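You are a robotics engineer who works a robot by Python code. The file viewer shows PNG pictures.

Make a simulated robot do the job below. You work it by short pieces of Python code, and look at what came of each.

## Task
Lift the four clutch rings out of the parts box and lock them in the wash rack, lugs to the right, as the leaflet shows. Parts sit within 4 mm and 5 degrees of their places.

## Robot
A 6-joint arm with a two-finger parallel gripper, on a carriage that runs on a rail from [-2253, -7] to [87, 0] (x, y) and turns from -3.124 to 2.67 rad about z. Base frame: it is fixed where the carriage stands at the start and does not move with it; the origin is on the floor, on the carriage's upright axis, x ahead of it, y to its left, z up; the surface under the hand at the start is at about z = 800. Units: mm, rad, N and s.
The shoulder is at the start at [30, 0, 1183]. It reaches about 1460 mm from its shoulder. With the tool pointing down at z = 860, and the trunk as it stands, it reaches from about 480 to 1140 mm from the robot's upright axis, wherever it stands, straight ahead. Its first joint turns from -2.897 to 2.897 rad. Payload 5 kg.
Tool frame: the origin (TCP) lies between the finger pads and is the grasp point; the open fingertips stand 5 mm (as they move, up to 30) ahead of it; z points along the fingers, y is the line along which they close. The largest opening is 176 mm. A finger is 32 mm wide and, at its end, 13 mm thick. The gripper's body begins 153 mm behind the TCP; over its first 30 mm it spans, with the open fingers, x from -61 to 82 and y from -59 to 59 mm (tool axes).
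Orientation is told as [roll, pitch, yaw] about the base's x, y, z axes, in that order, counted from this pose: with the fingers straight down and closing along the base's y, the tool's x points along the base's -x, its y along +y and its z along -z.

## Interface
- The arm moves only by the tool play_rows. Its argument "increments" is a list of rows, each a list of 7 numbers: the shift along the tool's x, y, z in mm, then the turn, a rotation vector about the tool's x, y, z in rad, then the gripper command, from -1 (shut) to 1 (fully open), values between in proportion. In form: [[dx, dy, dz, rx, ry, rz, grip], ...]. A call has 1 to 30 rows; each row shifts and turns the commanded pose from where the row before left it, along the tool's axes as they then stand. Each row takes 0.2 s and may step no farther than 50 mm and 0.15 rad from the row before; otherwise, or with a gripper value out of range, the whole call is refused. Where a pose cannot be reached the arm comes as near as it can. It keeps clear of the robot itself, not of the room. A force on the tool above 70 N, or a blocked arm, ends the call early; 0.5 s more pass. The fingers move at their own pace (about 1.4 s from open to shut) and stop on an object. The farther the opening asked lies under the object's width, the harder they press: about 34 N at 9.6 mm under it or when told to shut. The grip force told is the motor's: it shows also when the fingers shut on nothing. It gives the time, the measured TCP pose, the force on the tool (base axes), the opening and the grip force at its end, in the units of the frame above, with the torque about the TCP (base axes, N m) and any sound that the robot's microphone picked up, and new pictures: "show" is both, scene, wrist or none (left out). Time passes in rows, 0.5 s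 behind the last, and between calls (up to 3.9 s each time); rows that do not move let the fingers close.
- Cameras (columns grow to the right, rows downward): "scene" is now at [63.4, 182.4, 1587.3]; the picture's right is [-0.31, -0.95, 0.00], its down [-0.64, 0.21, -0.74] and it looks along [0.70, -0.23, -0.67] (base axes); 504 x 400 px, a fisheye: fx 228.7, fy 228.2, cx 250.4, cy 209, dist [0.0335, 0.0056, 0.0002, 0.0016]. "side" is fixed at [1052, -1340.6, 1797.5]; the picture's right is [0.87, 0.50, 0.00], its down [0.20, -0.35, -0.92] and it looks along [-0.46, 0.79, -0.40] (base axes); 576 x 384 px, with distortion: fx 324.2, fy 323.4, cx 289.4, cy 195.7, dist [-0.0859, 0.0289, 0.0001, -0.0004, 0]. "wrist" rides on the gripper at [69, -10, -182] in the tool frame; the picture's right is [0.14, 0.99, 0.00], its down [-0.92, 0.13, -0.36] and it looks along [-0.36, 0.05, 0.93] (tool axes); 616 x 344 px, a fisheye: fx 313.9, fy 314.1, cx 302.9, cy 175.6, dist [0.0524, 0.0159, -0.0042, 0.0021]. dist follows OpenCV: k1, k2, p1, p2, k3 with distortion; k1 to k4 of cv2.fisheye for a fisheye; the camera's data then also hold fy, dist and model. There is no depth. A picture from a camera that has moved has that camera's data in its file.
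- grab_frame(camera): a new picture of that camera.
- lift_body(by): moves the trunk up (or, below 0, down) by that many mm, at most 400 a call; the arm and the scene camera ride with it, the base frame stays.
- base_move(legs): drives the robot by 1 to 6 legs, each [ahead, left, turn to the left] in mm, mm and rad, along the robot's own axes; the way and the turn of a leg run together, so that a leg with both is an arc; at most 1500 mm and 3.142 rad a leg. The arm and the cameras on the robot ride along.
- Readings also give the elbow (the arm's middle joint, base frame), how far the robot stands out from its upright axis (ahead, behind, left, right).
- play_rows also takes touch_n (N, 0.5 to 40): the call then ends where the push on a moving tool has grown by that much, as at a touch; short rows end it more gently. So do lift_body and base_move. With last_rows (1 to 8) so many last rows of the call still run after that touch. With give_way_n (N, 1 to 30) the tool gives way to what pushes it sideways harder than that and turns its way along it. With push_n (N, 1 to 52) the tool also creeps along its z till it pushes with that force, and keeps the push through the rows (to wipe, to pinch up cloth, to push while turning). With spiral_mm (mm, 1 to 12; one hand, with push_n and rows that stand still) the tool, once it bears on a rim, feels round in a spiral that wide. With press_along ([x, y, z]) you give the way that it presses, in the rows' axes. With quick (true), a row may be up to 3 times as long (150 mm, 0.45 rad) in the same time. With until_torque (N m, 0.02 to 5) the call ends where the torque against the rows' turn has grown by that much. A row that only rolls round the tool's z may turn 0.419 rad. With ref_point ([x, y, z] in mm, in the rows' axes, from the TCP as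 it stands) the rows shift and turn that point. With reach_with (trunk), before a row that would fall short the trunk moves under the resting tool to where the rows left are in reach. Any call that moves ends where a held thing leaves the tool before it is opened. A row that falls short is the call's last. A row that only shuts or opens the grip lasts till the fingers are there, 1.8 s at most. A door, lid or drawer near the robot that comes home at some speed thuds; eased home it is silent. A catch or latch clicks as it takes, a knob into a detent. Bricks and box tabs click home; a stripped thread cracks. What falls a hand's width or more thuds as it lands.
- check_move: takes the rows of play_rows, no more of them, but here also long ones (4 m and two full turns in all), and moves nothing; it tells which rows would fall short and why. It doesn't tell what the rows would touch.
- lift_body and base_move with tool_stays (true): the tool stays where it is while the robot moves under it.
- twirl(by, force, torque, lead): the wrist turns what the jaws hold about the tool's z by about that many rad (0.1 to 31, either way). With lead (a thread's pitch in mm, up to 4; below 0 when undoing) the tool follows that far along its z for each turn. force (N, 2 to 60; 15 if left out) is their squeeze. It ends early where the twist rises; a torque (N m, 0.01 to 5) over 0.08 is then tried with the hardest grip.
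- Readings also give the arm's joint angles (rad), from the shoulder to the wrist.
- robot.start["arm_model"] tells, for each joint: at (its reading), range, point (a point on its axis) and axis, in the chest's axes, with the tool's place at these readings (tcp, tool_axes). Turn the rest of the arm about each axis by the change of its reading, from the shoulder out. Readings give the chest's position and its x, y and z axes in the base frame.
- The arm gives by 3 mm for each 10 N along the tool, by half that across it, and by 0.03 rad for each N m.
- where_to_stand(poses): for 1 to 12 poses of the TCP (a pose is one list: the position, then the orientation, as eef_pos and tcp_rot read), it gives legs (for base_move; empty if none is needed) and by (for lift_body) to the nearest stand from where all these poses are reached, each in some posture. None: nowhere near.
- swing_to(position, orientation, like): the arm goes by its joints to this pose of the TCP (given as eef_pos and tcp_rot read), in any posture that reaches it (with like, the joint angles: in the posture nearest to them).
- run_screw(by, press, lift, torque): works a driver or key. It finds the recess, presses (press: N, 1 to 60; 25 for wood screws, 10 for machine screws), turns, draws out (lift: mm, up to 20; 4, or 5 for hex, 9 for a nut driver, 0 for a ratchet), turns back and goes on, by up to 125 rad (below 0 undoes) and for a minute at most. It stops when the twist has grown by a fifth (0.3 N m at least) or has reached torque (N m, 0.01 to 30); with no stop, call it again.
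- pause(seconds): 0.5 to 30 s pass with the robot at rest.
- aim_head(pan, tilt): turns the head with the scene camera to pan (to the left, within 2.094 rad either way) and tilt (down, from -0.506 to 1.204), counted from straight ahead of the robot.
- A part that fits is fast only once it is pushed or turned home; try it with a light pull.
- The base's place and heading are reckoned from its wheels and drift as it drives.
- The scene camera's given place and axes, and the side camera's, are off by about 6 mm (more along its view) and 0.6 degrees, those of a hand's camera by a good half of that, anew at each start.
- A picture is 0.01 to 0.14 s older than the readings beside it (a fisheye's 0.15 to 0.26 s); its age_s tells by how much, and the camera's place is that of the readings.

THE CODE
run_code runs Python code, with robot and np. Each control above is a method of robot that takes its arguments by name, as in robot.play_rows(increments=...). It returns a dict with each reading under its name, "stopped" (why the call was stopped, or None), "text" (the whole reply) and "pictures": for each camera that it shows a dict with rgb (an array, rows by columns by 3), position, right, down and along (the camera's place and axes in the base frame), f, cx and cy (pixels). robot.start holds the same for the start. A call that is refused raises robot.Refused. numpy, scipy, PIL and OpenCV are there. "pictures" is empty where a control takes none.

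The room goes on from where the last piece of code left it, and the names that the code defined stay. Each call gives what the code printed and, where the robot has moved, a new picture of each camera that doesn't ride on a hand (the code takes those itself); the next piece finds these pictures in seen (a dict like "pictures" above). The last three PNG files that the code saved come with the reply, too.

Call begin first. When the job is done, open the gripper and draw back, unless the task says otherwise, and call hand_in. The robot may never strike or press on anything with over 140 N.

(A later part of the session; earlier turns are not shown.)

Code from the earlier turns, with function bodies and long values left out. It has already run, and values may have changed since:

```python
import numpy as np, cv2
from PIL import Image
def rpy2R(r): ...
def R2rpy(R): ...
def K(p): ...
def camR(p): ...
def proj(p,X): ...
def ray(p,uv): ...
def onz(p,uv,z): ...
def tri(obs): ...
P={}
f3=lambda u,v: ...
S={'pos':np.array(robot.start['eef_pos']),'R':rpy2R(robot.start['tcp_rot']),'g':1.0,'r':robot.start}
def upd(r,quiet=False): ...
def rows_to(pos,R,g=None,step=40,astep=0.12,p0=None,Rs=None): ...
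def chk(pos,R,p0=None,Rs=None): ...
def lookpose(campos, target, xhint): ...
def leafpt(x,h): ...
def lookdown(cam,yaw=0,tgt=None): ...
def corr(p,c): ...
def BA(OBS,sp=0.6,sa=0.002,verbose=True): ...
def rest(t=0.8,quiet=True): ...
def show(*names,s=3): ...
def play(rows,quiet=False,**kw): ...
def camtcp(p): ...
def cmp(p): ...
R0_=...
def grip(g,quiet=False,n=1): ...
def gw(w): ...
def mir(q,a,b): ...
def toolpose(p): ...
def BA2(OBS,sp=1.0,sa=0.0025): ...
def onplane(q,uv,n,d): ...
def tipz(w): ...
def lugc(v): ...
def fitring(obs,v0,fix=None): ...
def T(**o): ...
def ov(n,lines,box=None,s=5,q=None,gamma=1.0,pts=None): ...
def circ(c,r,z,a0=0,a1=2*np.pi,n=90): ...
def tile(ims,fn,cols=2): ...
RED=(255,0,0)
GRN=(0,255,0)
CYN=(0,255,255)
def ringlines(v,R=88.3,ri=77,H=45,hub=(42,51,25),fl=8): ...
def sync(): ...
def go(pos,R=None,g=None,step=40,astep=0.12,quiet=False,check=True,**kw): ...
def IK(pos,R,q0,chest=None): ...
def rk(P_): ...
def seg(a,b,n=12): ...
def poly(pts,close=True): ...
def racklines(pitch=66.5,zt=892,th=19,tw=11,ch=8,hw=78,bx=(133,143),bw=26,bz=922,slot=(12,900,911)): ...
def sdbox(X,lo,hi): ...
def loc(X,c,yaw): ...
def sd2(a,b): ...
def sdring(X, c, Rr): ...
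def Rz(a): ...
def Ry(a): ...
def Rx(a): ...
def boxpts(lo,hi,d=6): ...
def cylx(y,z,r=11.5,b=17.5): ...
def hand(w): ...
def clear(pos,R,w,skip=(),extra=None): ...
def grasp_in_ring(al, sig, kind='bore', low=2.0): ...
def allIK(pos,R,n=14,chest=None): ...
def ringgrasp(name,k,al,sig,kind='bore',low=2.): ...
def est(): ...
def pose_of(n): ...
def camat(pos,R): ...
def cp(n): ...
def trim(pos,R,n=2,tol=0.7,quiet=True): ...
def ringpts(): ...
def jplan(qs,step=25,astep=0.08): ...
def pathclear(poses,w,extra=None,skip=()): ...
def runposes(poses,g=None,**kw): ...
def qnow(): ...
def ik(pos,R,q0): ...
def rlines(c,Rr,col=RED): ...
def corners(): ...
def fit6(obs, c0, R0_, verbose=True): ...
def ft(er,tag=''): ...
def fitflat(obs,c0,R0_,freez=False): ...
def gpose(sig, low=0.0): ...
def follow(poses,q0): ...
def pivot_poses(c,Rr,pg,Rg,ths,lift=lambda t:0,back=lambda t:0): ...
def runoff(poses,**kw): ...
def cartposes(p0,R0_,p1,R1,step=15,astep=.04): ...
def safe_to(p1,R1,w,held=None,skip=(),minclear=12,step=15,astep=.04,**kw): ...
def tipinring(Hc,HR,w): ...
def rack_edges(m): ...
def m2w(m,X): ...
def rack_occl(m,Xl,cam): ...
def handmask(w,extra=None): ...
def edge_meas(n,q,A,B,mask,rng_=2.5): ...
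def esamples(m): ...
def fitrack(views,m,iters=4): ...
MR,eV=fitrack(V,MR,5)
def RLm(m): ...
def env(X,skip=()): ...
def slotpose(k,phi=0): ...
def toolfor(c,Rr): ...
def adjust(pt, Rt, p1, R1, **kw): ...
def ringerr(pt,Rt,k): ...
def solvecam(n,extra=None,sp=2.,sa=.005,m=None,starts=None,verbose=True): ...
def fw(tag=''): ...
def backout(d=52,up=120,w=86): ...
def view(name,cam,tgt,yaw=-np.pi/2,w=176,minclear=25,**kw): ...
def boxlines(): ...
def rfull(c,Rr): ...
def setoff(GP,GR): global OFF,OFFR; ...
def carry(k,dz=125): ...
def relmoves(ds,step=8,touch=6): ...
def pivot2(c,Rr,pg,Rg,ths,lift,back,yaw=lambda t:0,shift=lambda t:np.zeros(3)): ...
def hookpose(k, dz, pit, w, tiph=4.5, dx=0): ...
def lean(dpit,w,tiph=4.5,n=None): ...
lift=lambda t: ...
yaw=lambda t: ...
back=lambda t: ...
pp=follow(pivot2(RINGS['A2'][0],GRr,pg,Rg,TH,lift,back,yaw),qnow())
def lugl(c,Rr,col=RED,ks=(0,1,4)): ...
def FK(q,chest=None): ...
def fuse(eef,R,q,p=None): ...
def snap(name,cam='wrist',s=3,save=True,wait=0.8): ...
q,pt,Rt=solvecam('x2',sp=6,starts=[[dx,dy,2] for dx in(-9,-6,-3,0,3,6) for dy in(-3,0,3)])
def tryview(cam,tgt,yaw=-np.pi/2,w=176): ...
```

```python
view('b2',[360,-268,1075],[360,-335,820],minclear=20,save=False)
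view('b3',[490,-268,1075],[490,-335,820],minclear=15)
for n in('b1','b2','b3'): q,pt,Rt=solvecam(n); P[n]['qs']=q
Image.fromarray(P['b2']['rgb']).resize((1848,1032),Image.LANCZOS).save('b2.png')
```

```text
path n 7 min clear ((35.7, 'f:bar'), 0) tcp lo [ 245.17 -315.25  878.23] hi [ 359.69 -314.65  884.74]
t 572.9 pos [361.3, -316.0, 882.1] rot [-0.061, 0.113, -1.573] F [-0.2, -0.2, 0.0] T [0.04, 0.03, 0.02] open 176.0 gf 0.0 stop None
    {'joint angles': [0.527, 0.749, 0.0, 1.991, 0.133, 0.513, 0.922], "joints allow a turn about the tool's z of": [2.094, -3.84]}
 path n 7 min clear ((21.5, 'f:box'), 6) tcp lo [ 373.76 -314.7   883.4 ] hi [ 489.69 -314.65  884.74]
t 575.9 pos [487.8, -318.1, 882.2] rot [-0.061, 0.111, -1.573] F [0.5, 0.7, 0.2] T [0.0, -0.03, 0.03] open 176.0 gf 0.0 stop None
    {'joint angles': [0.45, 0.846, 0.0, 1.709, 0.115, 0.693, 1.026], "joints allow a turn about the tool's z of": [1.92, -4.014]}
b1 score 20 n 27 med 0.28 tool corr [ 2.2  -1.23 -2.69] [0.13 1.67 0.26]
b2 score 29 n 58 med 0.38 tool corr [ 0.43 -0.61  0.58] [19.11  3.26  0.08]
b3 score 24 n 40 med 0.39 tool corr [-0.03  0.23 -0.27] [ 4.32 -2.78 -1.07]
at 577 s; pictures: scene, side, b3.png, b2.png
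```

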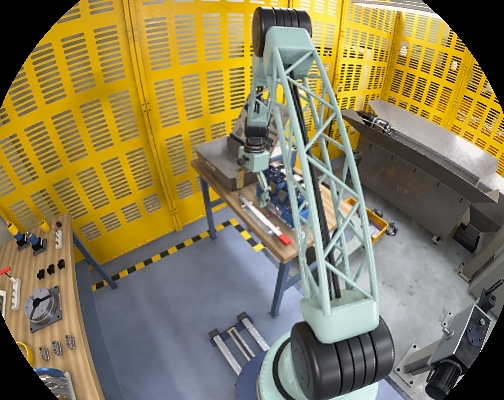

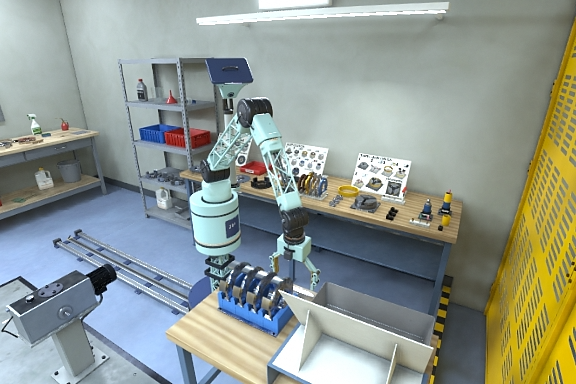

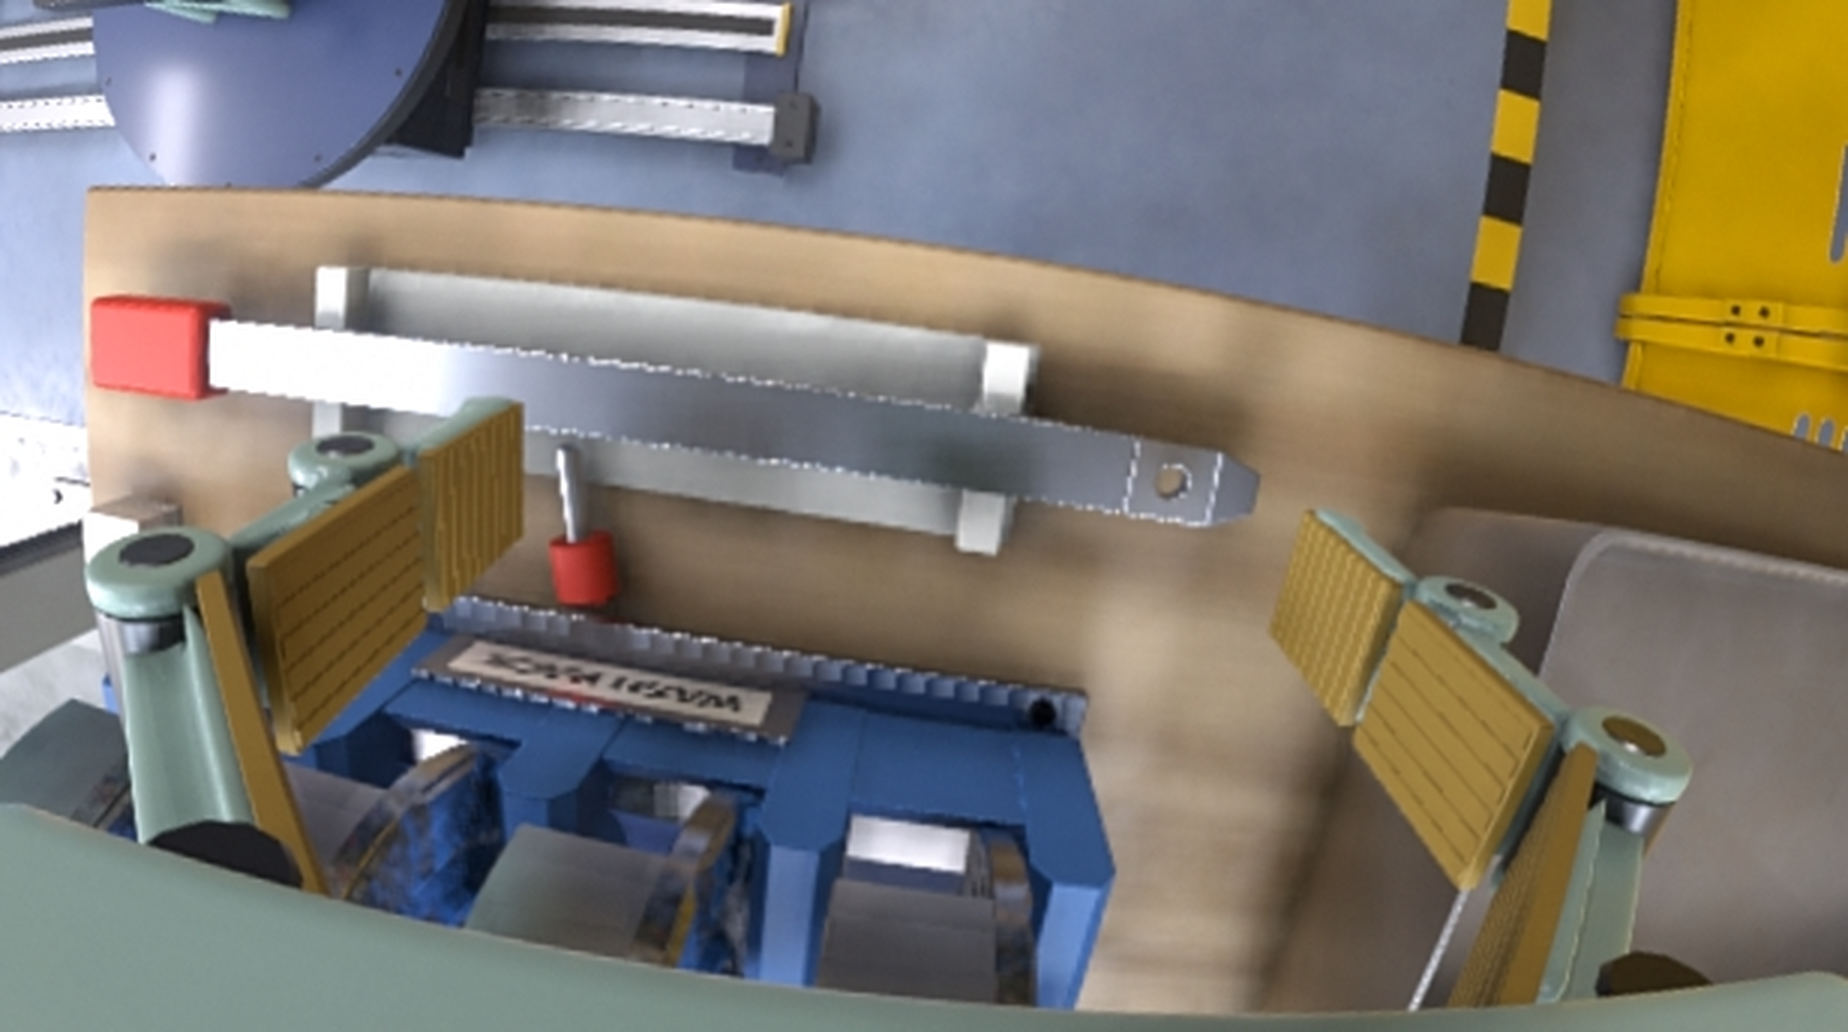

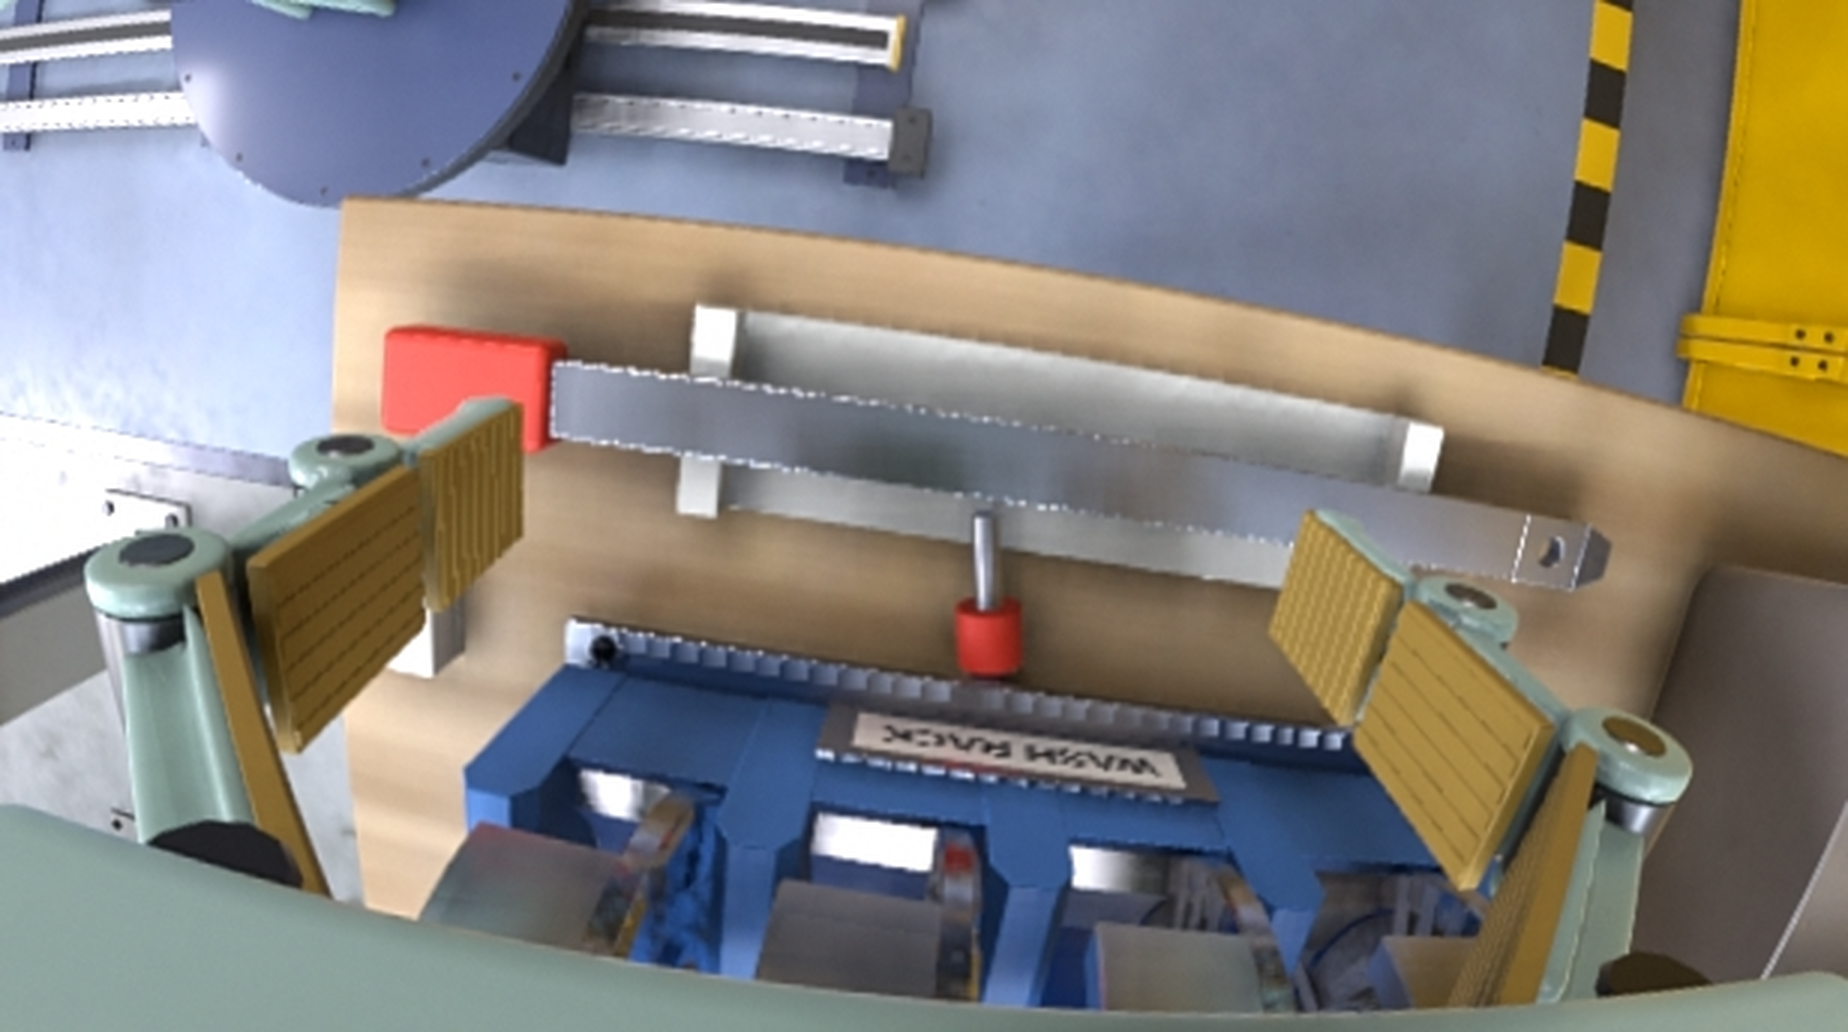

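```python
print('hole'); T(b1=(1817,608),b2=(1552,551),b3=(1172,482),x1=(1246,231))
print('blk'); T(b1=(1802,579),b2=(1527,514),b3=(1137,440)); T(b1=(1790,634),b2=(1515,582),b3=(1125,513)); T(b2=(1590,524),b3=(1222,453)); T(b2=(1576,588),b3=(1211,525))
print('tip'); T(b2=(1610,542),b3=(1258,472)); T(b2=(1604,575),b3=(1253,513))
print('root'); T(b1=(1007,431),b2=(555,363),b3=(210,319)); T(b1=(997,509),b2=(552,436),b3=(208,389))
print('handle'); T(b1=(808,385),b2=(388,331),b3=(93,300)); T(b1=(1000,410),b2=(547,345),b3=(196,309)); T(b1=(990,520),b2=(540,447),b3=(194,398))
print('posts'); T(b1=(1148,380),b2=(697,307),b3=(318,268)); T(b1=(1190,385),b2=(737,310),b3=(348,268)); T(b1=(1722,502),b2=(1408,423),b3=(985,343)); T(b1=(1745,506),b2=(1443,428),b3=(1028,348)); T(b1=(1112,585),b2=(678,512)); T(b1=(1677,665),b3=(955,548))
print('pin'); T(b2=(983,513),b3=(566,447)); T(b2=(989,640),b3=(583,570))
tile([ov('b3',[],box=[350,125,440,190],s=10),ov('b3',[],box=[20,80,130,150],s=8),ov('b2',[],box=[295,160,370,235],s=10),ov('b3',[],box=[165,140,230,210],s=10)],'o.png')
```

```text
hole
[ 558.92 -306.93  822.93] 1.6
blk
[ 545.73 -297.34  822.51] 0.7
[ 546.02 -317.64  824.94] 0.9
[ 568.76 -296.03  826.55] 0.5
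[ 569.76 -316.33  827.5 ] 0.2
tip
[ 581.25 -300.28  823.77] 0.2
[ 582.18 -311.41  824.52] 0.5
root
[ 254.17 -298.21  822.87] 0.4
[ 255.06 -319.72  824.07] 1.2
handle
[ 200.7  -294.25  826.73] 0.7
[ 251.63 -293.58  826.06] 1.4
[ 253.39 -322.17  828.91] 1.2
posts
[ 291.41 -279.05  813.42] 0.7
[ 303.29 -278.36  813.74] 0.6
[ 500.56 -278.34  816.03] 0.6
[ 512.5  -277.73  816.05] 0.8
[ 292.28 -338.25  813.7 ] 0.3
[ 501.27 -336.77  816.45] 0.4
pin
[ 381.23 -326.27  809.41] 0.2
[ 389.46 -364.11  810.53] 0.3
at 577 s; pictures: o.png
```

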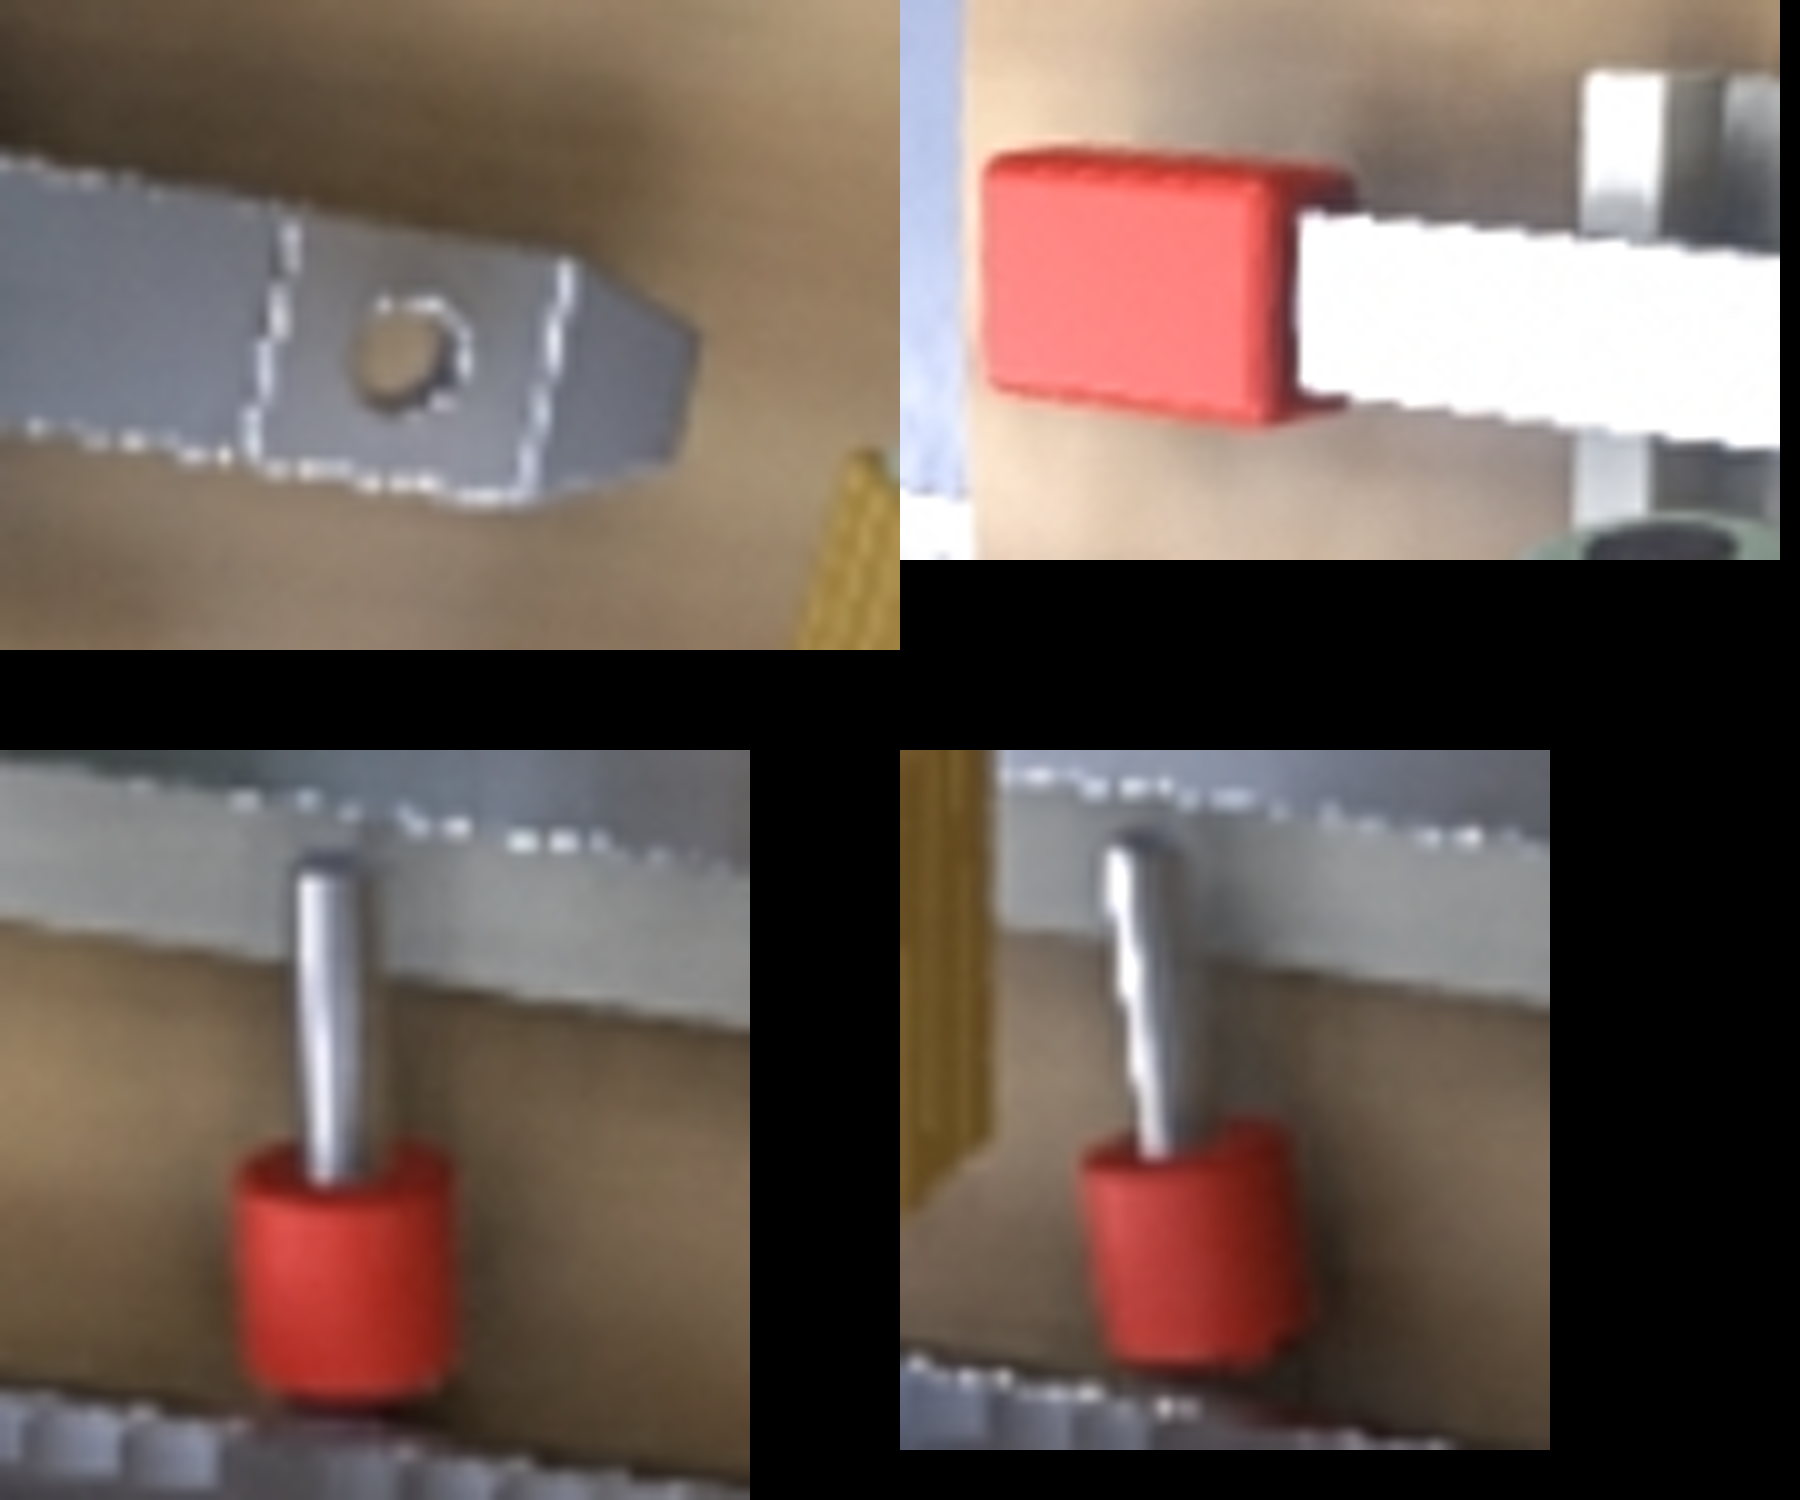

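```python
def Rbar(beta,yaw=0.):
    b=np.radians(beta); z=np.array([np.sin(b),0,-np.cos(b)]); x=np.array([np.cos(b),0,np.sin(b)])
    return Rz(yaw)@np.c_[x,np.cross(z,x),z]
for bx in(-255,-450,-600):
    ch=dict(p=np.array([bx,0,1182.6]),h=0.)
    print('base',bx)
    for p,b in(([340,-308,833],70),([340,-308,900],70),([0,-308,920],70),([0,-477,920],70),([220,-477,920],70),([90,-477,910],88),([220,-477,906],88)):
        s=allIK(np.array(p,float),Rbar(b),n=10,chest=ch); print('  ',p,b,[x.round(2).tolist() for x in s])
print(qnow())
```

```text
base -255
   [340, -308, 833] 70 [[0.89, 1.22, 0.0, 2.52, 2.33, 1.62, -0.45], [0.88, 1.22, 0.0, 2.52, -0.82, -1.62, 2.69]]
   [340, -308, 900] 70 []
   [0, -308, 920] 70 []
   [0, -477, 920] 70 [[1.75, 0.99, 0.0, 2.42, 1.49, 1.19, -0.29], [1.75, 0.99, 0.0, 2.42, -1.65, -1.19, 2.85]]
   [220, -477, 920] 70 [[1.3, 0.99, 0.0, 2.4, 1.92, 1.3, -0.25]]
   [90, -477, 910] 88 [[1.61, 1.21, 0.0, 2.34, -1.59, -1.52, 2.73], [1.61, 1.21, 0.0, 2.34, 1.55, 1.52, -0.41]]
   [220, -477, 906] 88 [[1.34, 1.21, 0.0, 2.31, 1.8, 1.62, -0.37], [1.34, 1.21, 0.0, 2.31, -1.34, -1.62, 2.77]]
base -450
   [340, -308, 833] 70 [[0.6, 1.14, 0.0, 2.24, 2.57, 1.42, -0.13]]
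   [340, -308, 900] 70 [[0.6, 1.02, 0.0, 2.29, 2.56, 1.36, -0.1]]
   [0, -308, 920] 70 []
   [0, -477, 920] 70 [[1.35, 0.99, 0.0, 2.41, 1.88, 1.29, -0.27]]
   [220, -477, 920] 70 [[0.97, 0.98, 0.0, 2.23, 2.19, 1.26, -0.06]]
   [90, -477, 910] 88 [[1.22, 1.19, 0.0, 2.28, 1.92, 1.65, -0.31], [1.21, 1.19, 0.0, 2.28, -1.22, -1.65, 2.83]]
   [220, -477, 906] 88 [[1.0, 1.18, 0.0, 2.16, 2.14, 1.65, -0.17], [1.0, 1.18, 0.0, 2.16, -1.0, -1.65, 2.97]]
base -600
   [340, -308, 833] 70 [[0.48, 1.14, 0.0, 1.97, 2.66, 1.19, 0.02]]
   [340, -308, 900] 70 [[0.48, 1.03, 0.0, 2.01, 2.65, 1.13, 0.05]]
   [0, -308, 920] 70 []
   [0, -477, 920] 70 [[1.08, 0.98, 0.0, 2.3, 2.11, 1.29, -0.13]]
   [220, -477, 920] 70 [[0.79, 1.0, 0.0, 2.02, 2.32, 1.13, 0.1]]
   [90, -477, 910] 88 [[0.97, 1.17, 0.0, 2.14, 2.17, 1.64, -0.14], [0.97, 1.17, 0.0, 2.14, -0.97, -1.64, 3.0]]
   [220, -477, 906] 88 [[0.81, 1.18, 0.0, 1.97, 2.33, 1.54, -0.0]]
[0.45 0.84 0.   1.71 0.12 0.68 1.02]
at 577 s; pictures: none, as the robot has not moved
```

```python
safe_to(est()[0]+[-30,10,120],est()[1],176,step=30,quiet=True); safe_to(est()[0]+[-60,-20,150],est()[1],176,step=35,quiet=True); rest(.5)
p0,R0_=est()
pp=follow(cartposes(p0,R0_,np.array([400,-477,1120.]),Rbar(70),25,.07),qnow()); Q=np.array([x[2] for x in pp]); print(Q[::3].round(2),np.abs(np.diff(Q,axis=0)).max(0),pp[-1][0]); pathclear(pp,176)
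```

```text
path n 8 min clear ((27.6, 'f:box'), 0) tcp lo [ 458.53 -315.05  892.79] hi [ 486.08 -305.87 1003.  ]
Traceback (most recent call last):
  File "code90", line 1, in <module>
    safe_to(est()[0]+[-30,10,120],est()[1],176,step=30,quiet=True); safe_to(est()[0]+[-60,-20,150],est()[1],176,step=35,quiet=True); rest(.5)
    ~~~~~~~^^^^^^^^^^^^^^^^^^^^^^^^^^^^^^^^^^^^^^^^^^^^^^^^^^^^^^^
  File "code38", line 13, in safe_to
    return runposes([(p+off,offR@R,q) for p,R,q in pp],**kw)
  File "code26", line 53, in runposes
    r=play(rows,quiet=i+30<len(poses),**kw)
TypeError: play() got multiple values for keyword argument 'quiet'
at 577 s; pictures: scene, side
```

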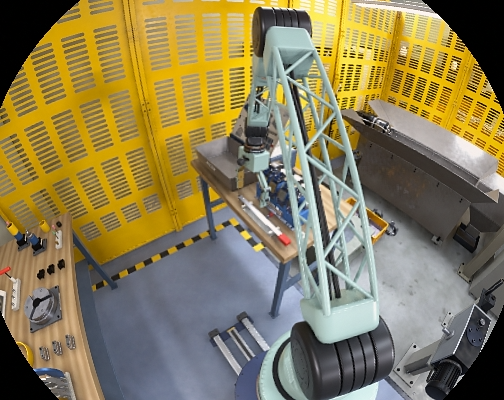

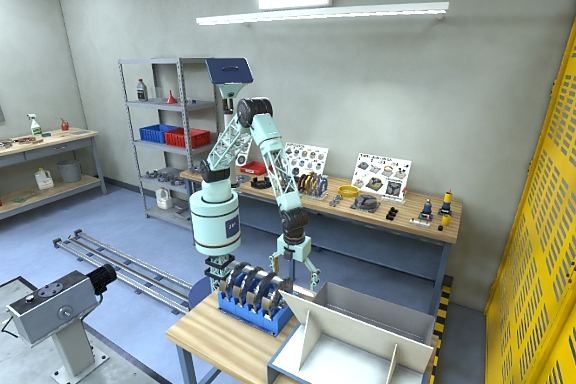

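```python
safe_to(est()[0]+[-30,10,120],est()[1],176,step=30); safe_to(est()[0]+[-60,-20,150],est()[1],176,step=35); rest(.5)
p0,R0_=est()
pp=follow(cartposes(p0,R0_,np.array([420,-520,1120.]),Rbar(70),25,.07),qnow()); Q=np.array([x[2] for x in pp]); print(Q[::3].round(2),np.abs(np.diff(Q,axis=0)).max(0),pp[-1][0]); pathclear(pp,176)
```

```text
path n 8 min clear ((27.6, 'f:box'), 0) tcp lo [ 458.53 -315.05  892.79] hi [ 486.08 -305.87 1003.  ]
t 579.1 pos [456.6, -307.5, 1004.7] rot [-0.053, 0.109, -1.573] F [0.4, 1.3, 0.6] T [0.0, 0.06, -0.01] open 176.0 gf 0.1 stop None
    {'joint angles': [0.457, 0.67, 0.0, 1.765, 0.105, 0.805, 1.038], "joints allow a turn about the tool's z of": [1.92, -4.014]}
 path n 8 min clear ((96.1, 'f:S1'), 0) tcp lo [ 397.05 -325.82 1017.94] hi [ 452.16 -307.45 1155.72]
t 581.0 pos [397.9, -327.1, 1153.5] rot [-0.051, 0.11, -1.572] F [0.1, 0.9, 0.6] T [0.01, -0.05, 0.01] open 176.0 gf 0.0 stop None
    {'joint angles': [0.517, 0.476, 0.0, 1.761, 0.084, 1.004, 1.005], "joints allow a turn about the tool's z of": [1.92, -4.014]}
[[0.53 0.48 0.   1.76 0.11 1.   1.  ]
 [0.59 0.48 0.   1.77 0.22 0.97 0.97]
 [0.66 0.48 0.   1.8  0.37 0.93 0.93]
 [0.74 0.49 0.   1.83 0.56 0.89 0.85]
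 [0.82 0.5  0.   1.88 0.8  0.85 0.76]
 [0.89 0.53 0.   1.94 1.07 0.85 0.64]
 [0.94 0.55 0.   2.01 1.34 0.87 0.52]
 [0.98 0.59 0.   2.07 1.59 0.91 0.41]
 [1.   0.62 0.   2.12 1.79 0.98 0.34]
 [1.01 0.65 0.   2.16 1.94 1.04 0.31]] [0.03 0.01 0.   0.02 0.09 0.02 0.04] [ 420. -520. 1120.]
 path n 30 min clear ((112.5, 'f:S2'), 29) tcp lo [ 398.79 -520.   1120.  ] hi [ 420.   -329.35 1152.83]
at 582 s; pictures: scene, side
```

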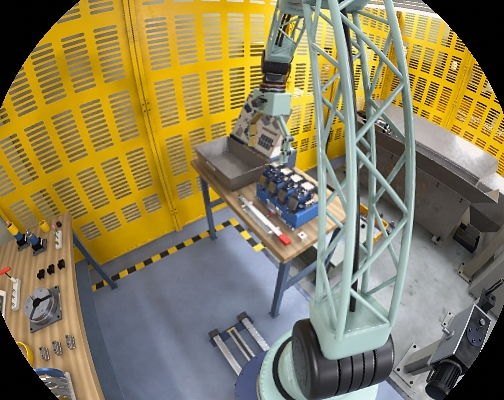

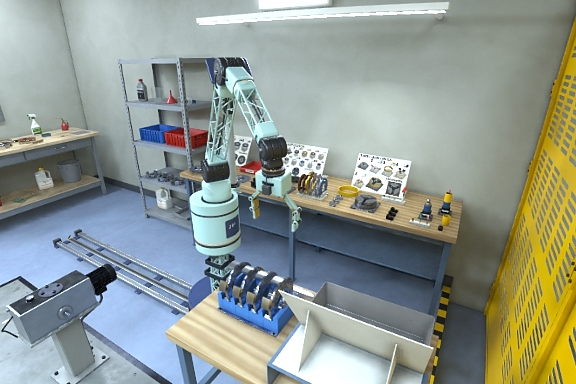

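```python
safe_to(np.array([420,-520,1120.]),Rbar(70),176,step=25,astep=.07); rest(.5)
r=robot.base_move(legs=[[-345,0,0]]); upd(r); 
chs=[]
for i in range(3): rest(.5); chs.append(S['r']['chest position'])
print(chs,S['r']['chest axes'])
CH=dict(p=np.r_[np.mean(chs,0)[:2],1182.6],h=S['r']['chest axes'][0][1]); sync(); print(FK(qnow())[0],S['pos'])
```

```text
path n 30 min clear ((112.5, 'f:S2'), 29) tcp lo [ 398.79 -520.   1120.  ] hi [ 420.   -329.35 1152.83]
t 588.1 pos [418.0, -521.4, 1121.4] rot [-0.002, 1.218, 3.136] F [0.5, -0.3, -0.1] T [0.02, 0.04, 0.04] open 176.0 gf 0.1 stop None
    {'joint angles': [1.004, 0.654, 0.0, 2.183, 2.021, 1.068, 0.291], "joints allow a turn about the tool's z of": [2.618, -3.316]}
t 591.2 pos [82.5, -522.8, 1122.3] rot [0.0, 1.218, 3.137] F [-0.3, -0.8, -0.1] T [0.0, 0.01, 0.02] open 176.0 gf 0.1 stop None
    {'joint angles': [1.004, 0.654, 0.0, 2.182, 2.021, 1.068, 0.291]}
[[-590.4, -1.3, 1182.0], [-590.5, -1.3, 1182.0], [-590.4, -1.3, 1182.0]] [[1.0, -0.0002, 0.0], [0.0002, 1.0, 0.0], [0.0, 0.0, 1.0]]
[  82.47 -522.34 1120.92] [  84.  -522.5 1121.2]
at 593 s; pictures: scene, side
```

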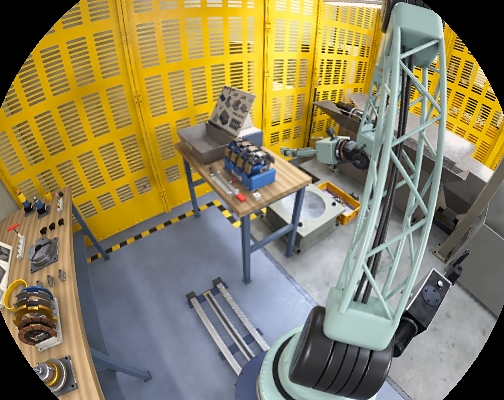

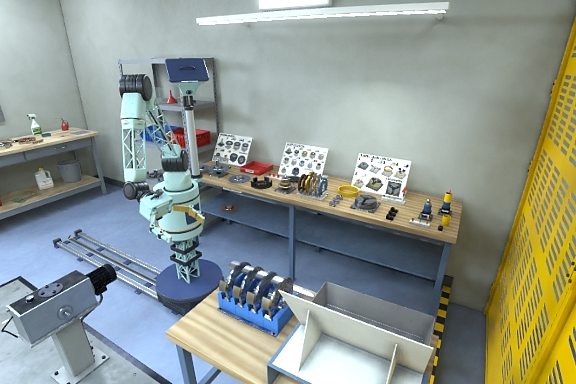

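```python
CH=dict(p=np.array([-590.0,-1.6,1182.6]),h=-0.0002)
safe_to(np.array([205,-477,925.]),Rbar(70),176,step=30,astep=.07); snap('y1',wait=1.2,save=False)
q,pt,Rt=solvecam('y1',sp=5,starts=[[dx,dy,dz] for dx in(-8,-4,0,4) for dy in(-3,0,3) for dz in(-3,0)]); P['y1']['qs']=q
Image.fromarray(ov('y1',RLm(MR),box=[150,0,470,300],s=5,q=q)).save('o.png')
safe_to(np.array([205,-477,890.]),Rbar(88),176,step=20,astep=.05); snap('y2',wait=1.2)
q,pt,Rt=solvecam('y2',sp=5,starts=[[dx,dy,dz] for dx in(-8,-4,0,4) for dy in(-3,0,3) for dz in(-3,0)]); P['y2']['qs']=q
```

```text
path n 11 min clear ((47.6, 'f:rack'), 10) tcp lo [  90.85 -519.16  925.  ] hi [ 205.   -477.   1111.11]
t 595.9 pos [204.8, -478.3, 919.8] rot [-0.006, 1.221, 3.134] F [-0.8, -0.3, -0.8] T [-0.01, -0.01, -0.02] open 176.0 gf 0.0 stop None
    {'joint angles': [0.812, 0.995, 0.0, 2.058, 2.304, 1.161, 0.073], "joints allow a turn about the tool's z of": [2.793, -2.967]}
y1 score 63 n 82 med 0.20 tool corr [-1.81  0.71 -2.02] [-0.2  -5.75  0.16]
 path n 10 min clear ((46.0, 'f:rack'), 1) tcp lo [ 205.   -477.58  890.  ] hi [ 205.02 -477.    919.64]
t 599.5 pos [203.9, -477.1, 892.9] rot [0.089, 1.537, -3.053] F [-0.4, 0.6, -0.4] T [0.04, 0.07, -0.06] open 176.0 gf 0.0 stop None
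    {'joint angles': [0.834, 1.203, 0.0, 1.993, 2.309, 1.574, -0.042], "joints allow a turn about the tool's z of": [2.967, -2.967]}
y2 score 73 n 102 med 0.30 tool corr [-9.42 -1.35  0.54] [0.05 4.51 1.92]
at 601 s; pictures: scene, side, o.png, y2.png
```

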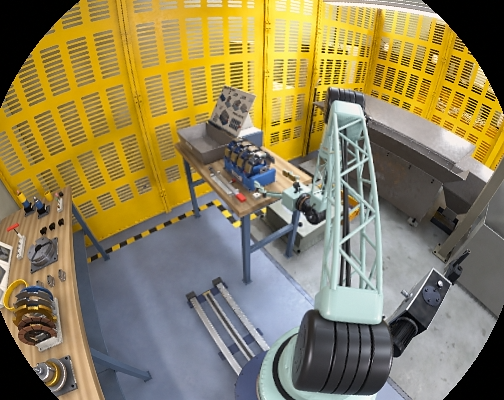

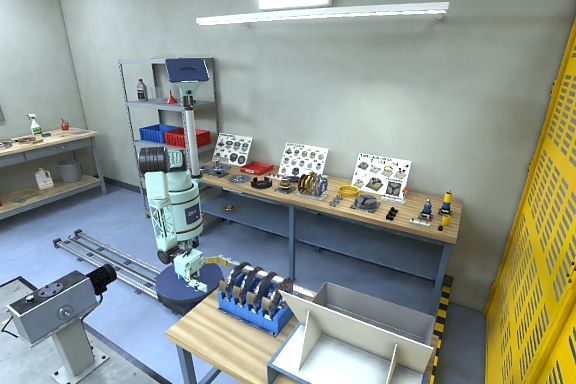

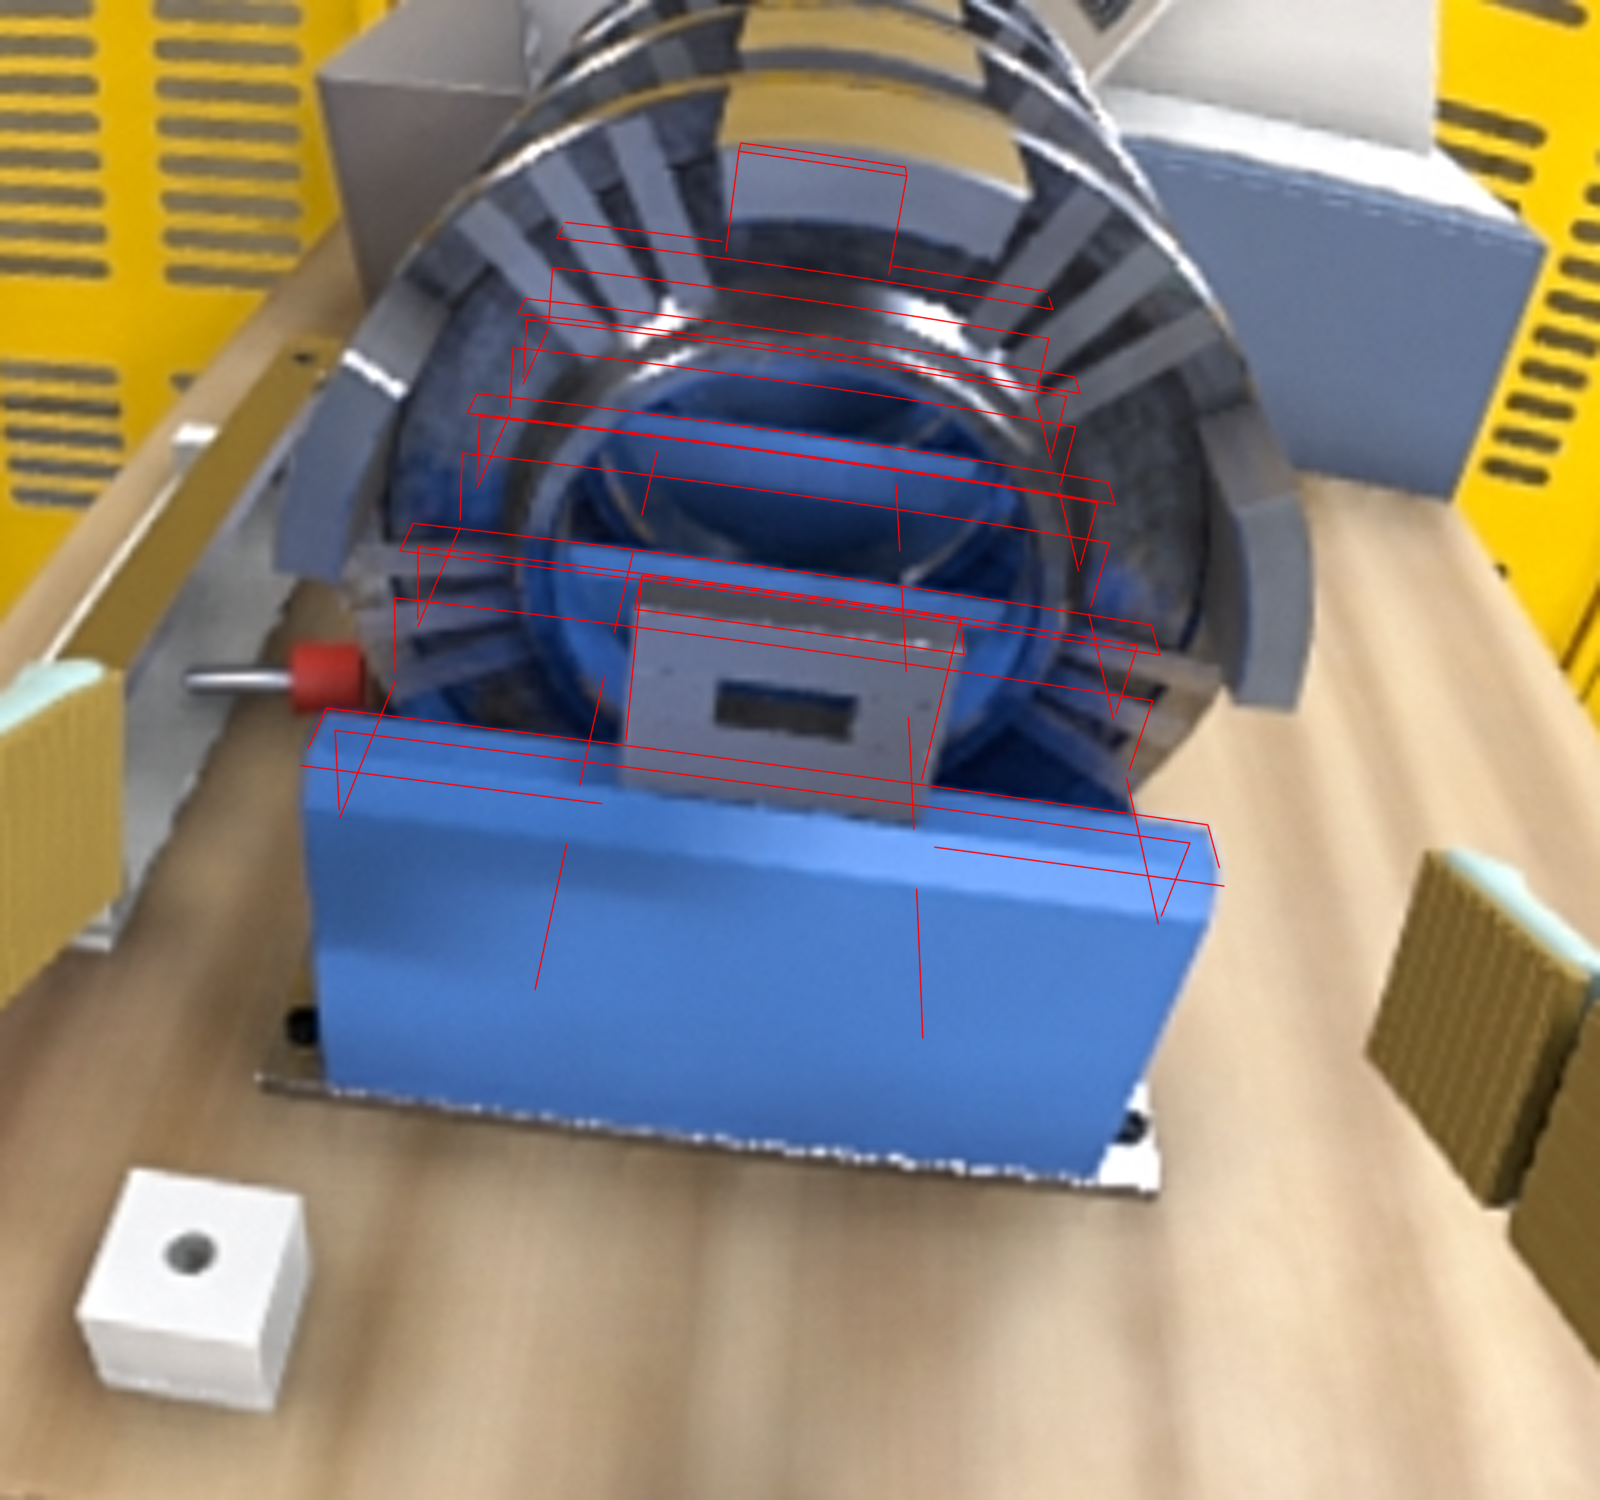

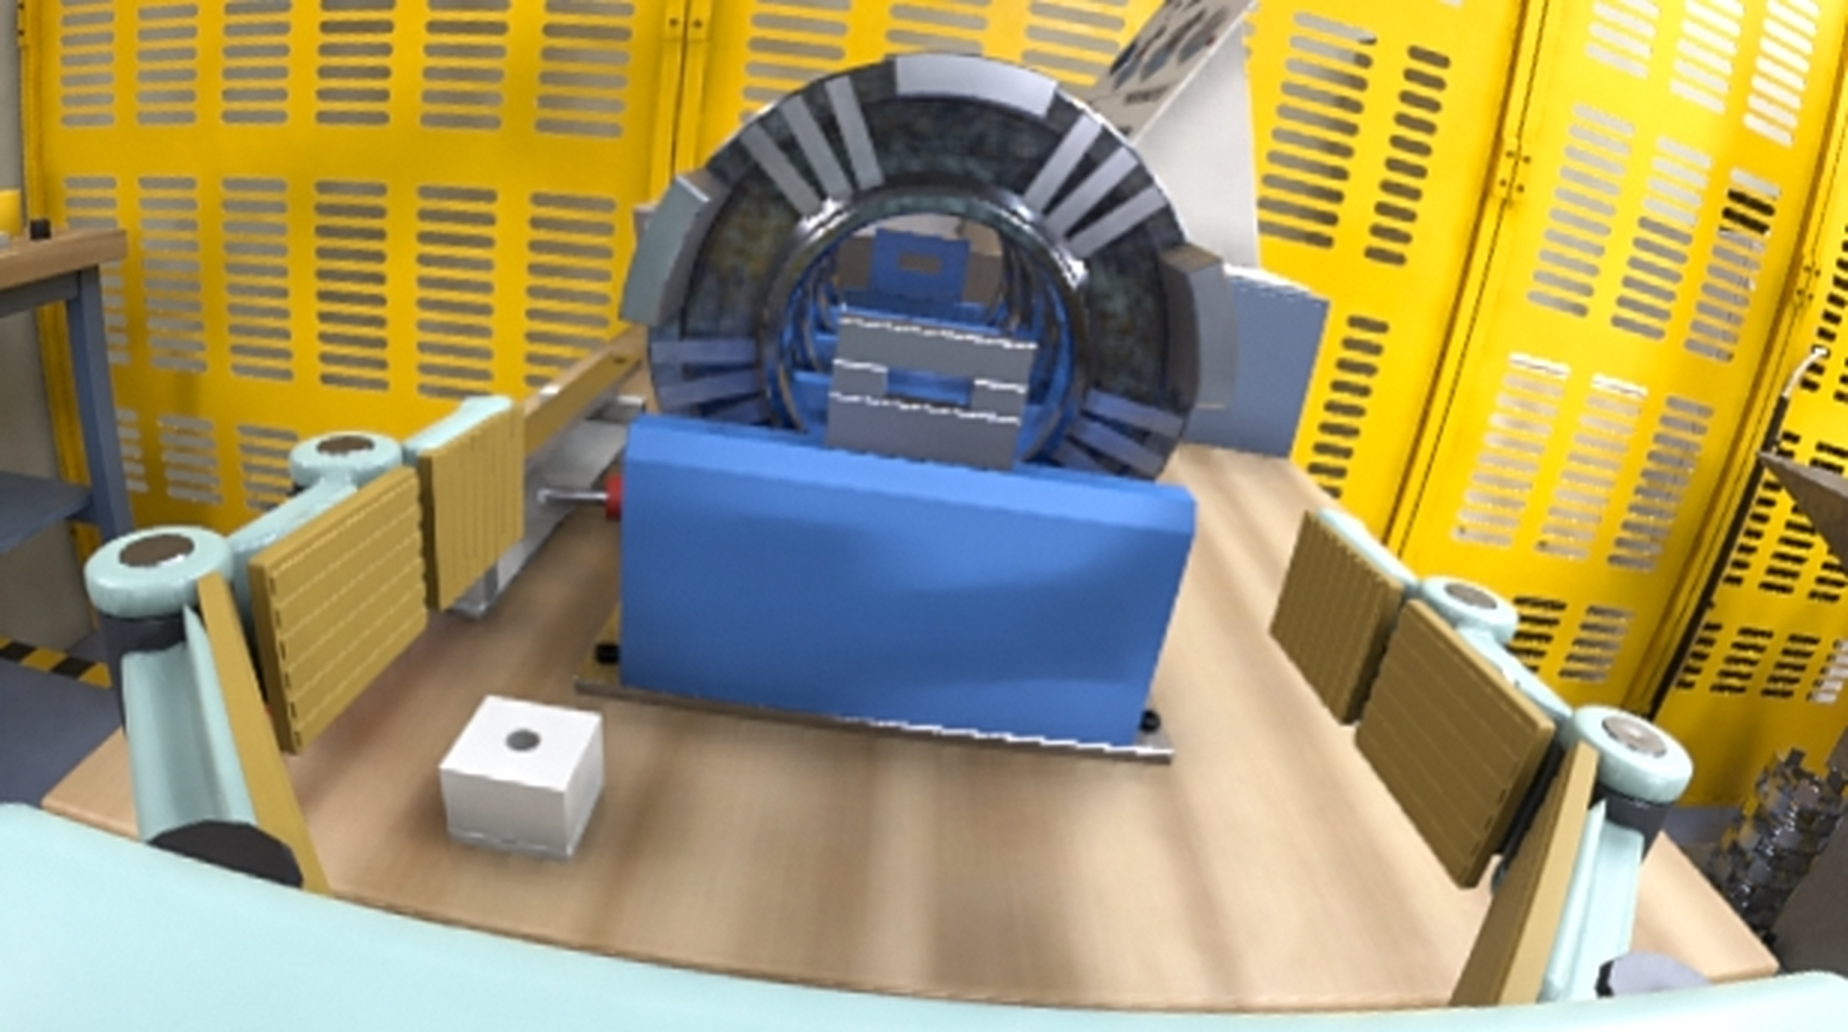

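```python
def slotl(sx,hw=12,z0=900.2,z1=910.1,col=GRN):
    return [(poly(rk([[sx,-hw,z0],[sx,hw,z0],[sx,hw,z1],[sx,-hw,z1]])),col)]
def endl():
    L=slotl(-142.9)+slotl(132.5)
    for sx in(-142.9,132.5): L+=[(poly(rk([[sx,-25.8,887],[sx,25.8,887],[sx,25.8,921.7],[sx,-25.8,921.7]])),RED)]
    L+=[(poly(rk([[-148,-79.1,805],[-148,79.1,805],[-148,79.1,878],[-148,-79.1,878]])),CYN),(circ([198.7,-388.6],4.3,821),RED)]
    return L
tile([ov('y2',endl(),box=[265,65,360,160],s=9),ov('y2',endl(),box=[265,65,360,160],s=9,q=P['y2']['qs']),ov('y1',endl(),box=[260,100,355,175],s=9),ov('y1',endl(),box=[260,100,355,175],s=9,q=P['y1']['qs'])],'o.png')
tile([ov('y2',endl(),box=[140,120,410,290],s=4),ov('y2',endl(),box=[140,120,410,290],s=4,q=P['y2']['qs'])],'o2.png',cols=1)
print(MR)
```

```text
[ 403.87 -477.49    0.     68.65   21.71   11.99  886.98    8.33   79.13  778.99   40.16  132.45  142.9    25.82  921.74]
at 601 s; pictures: o.png, o2.png
```

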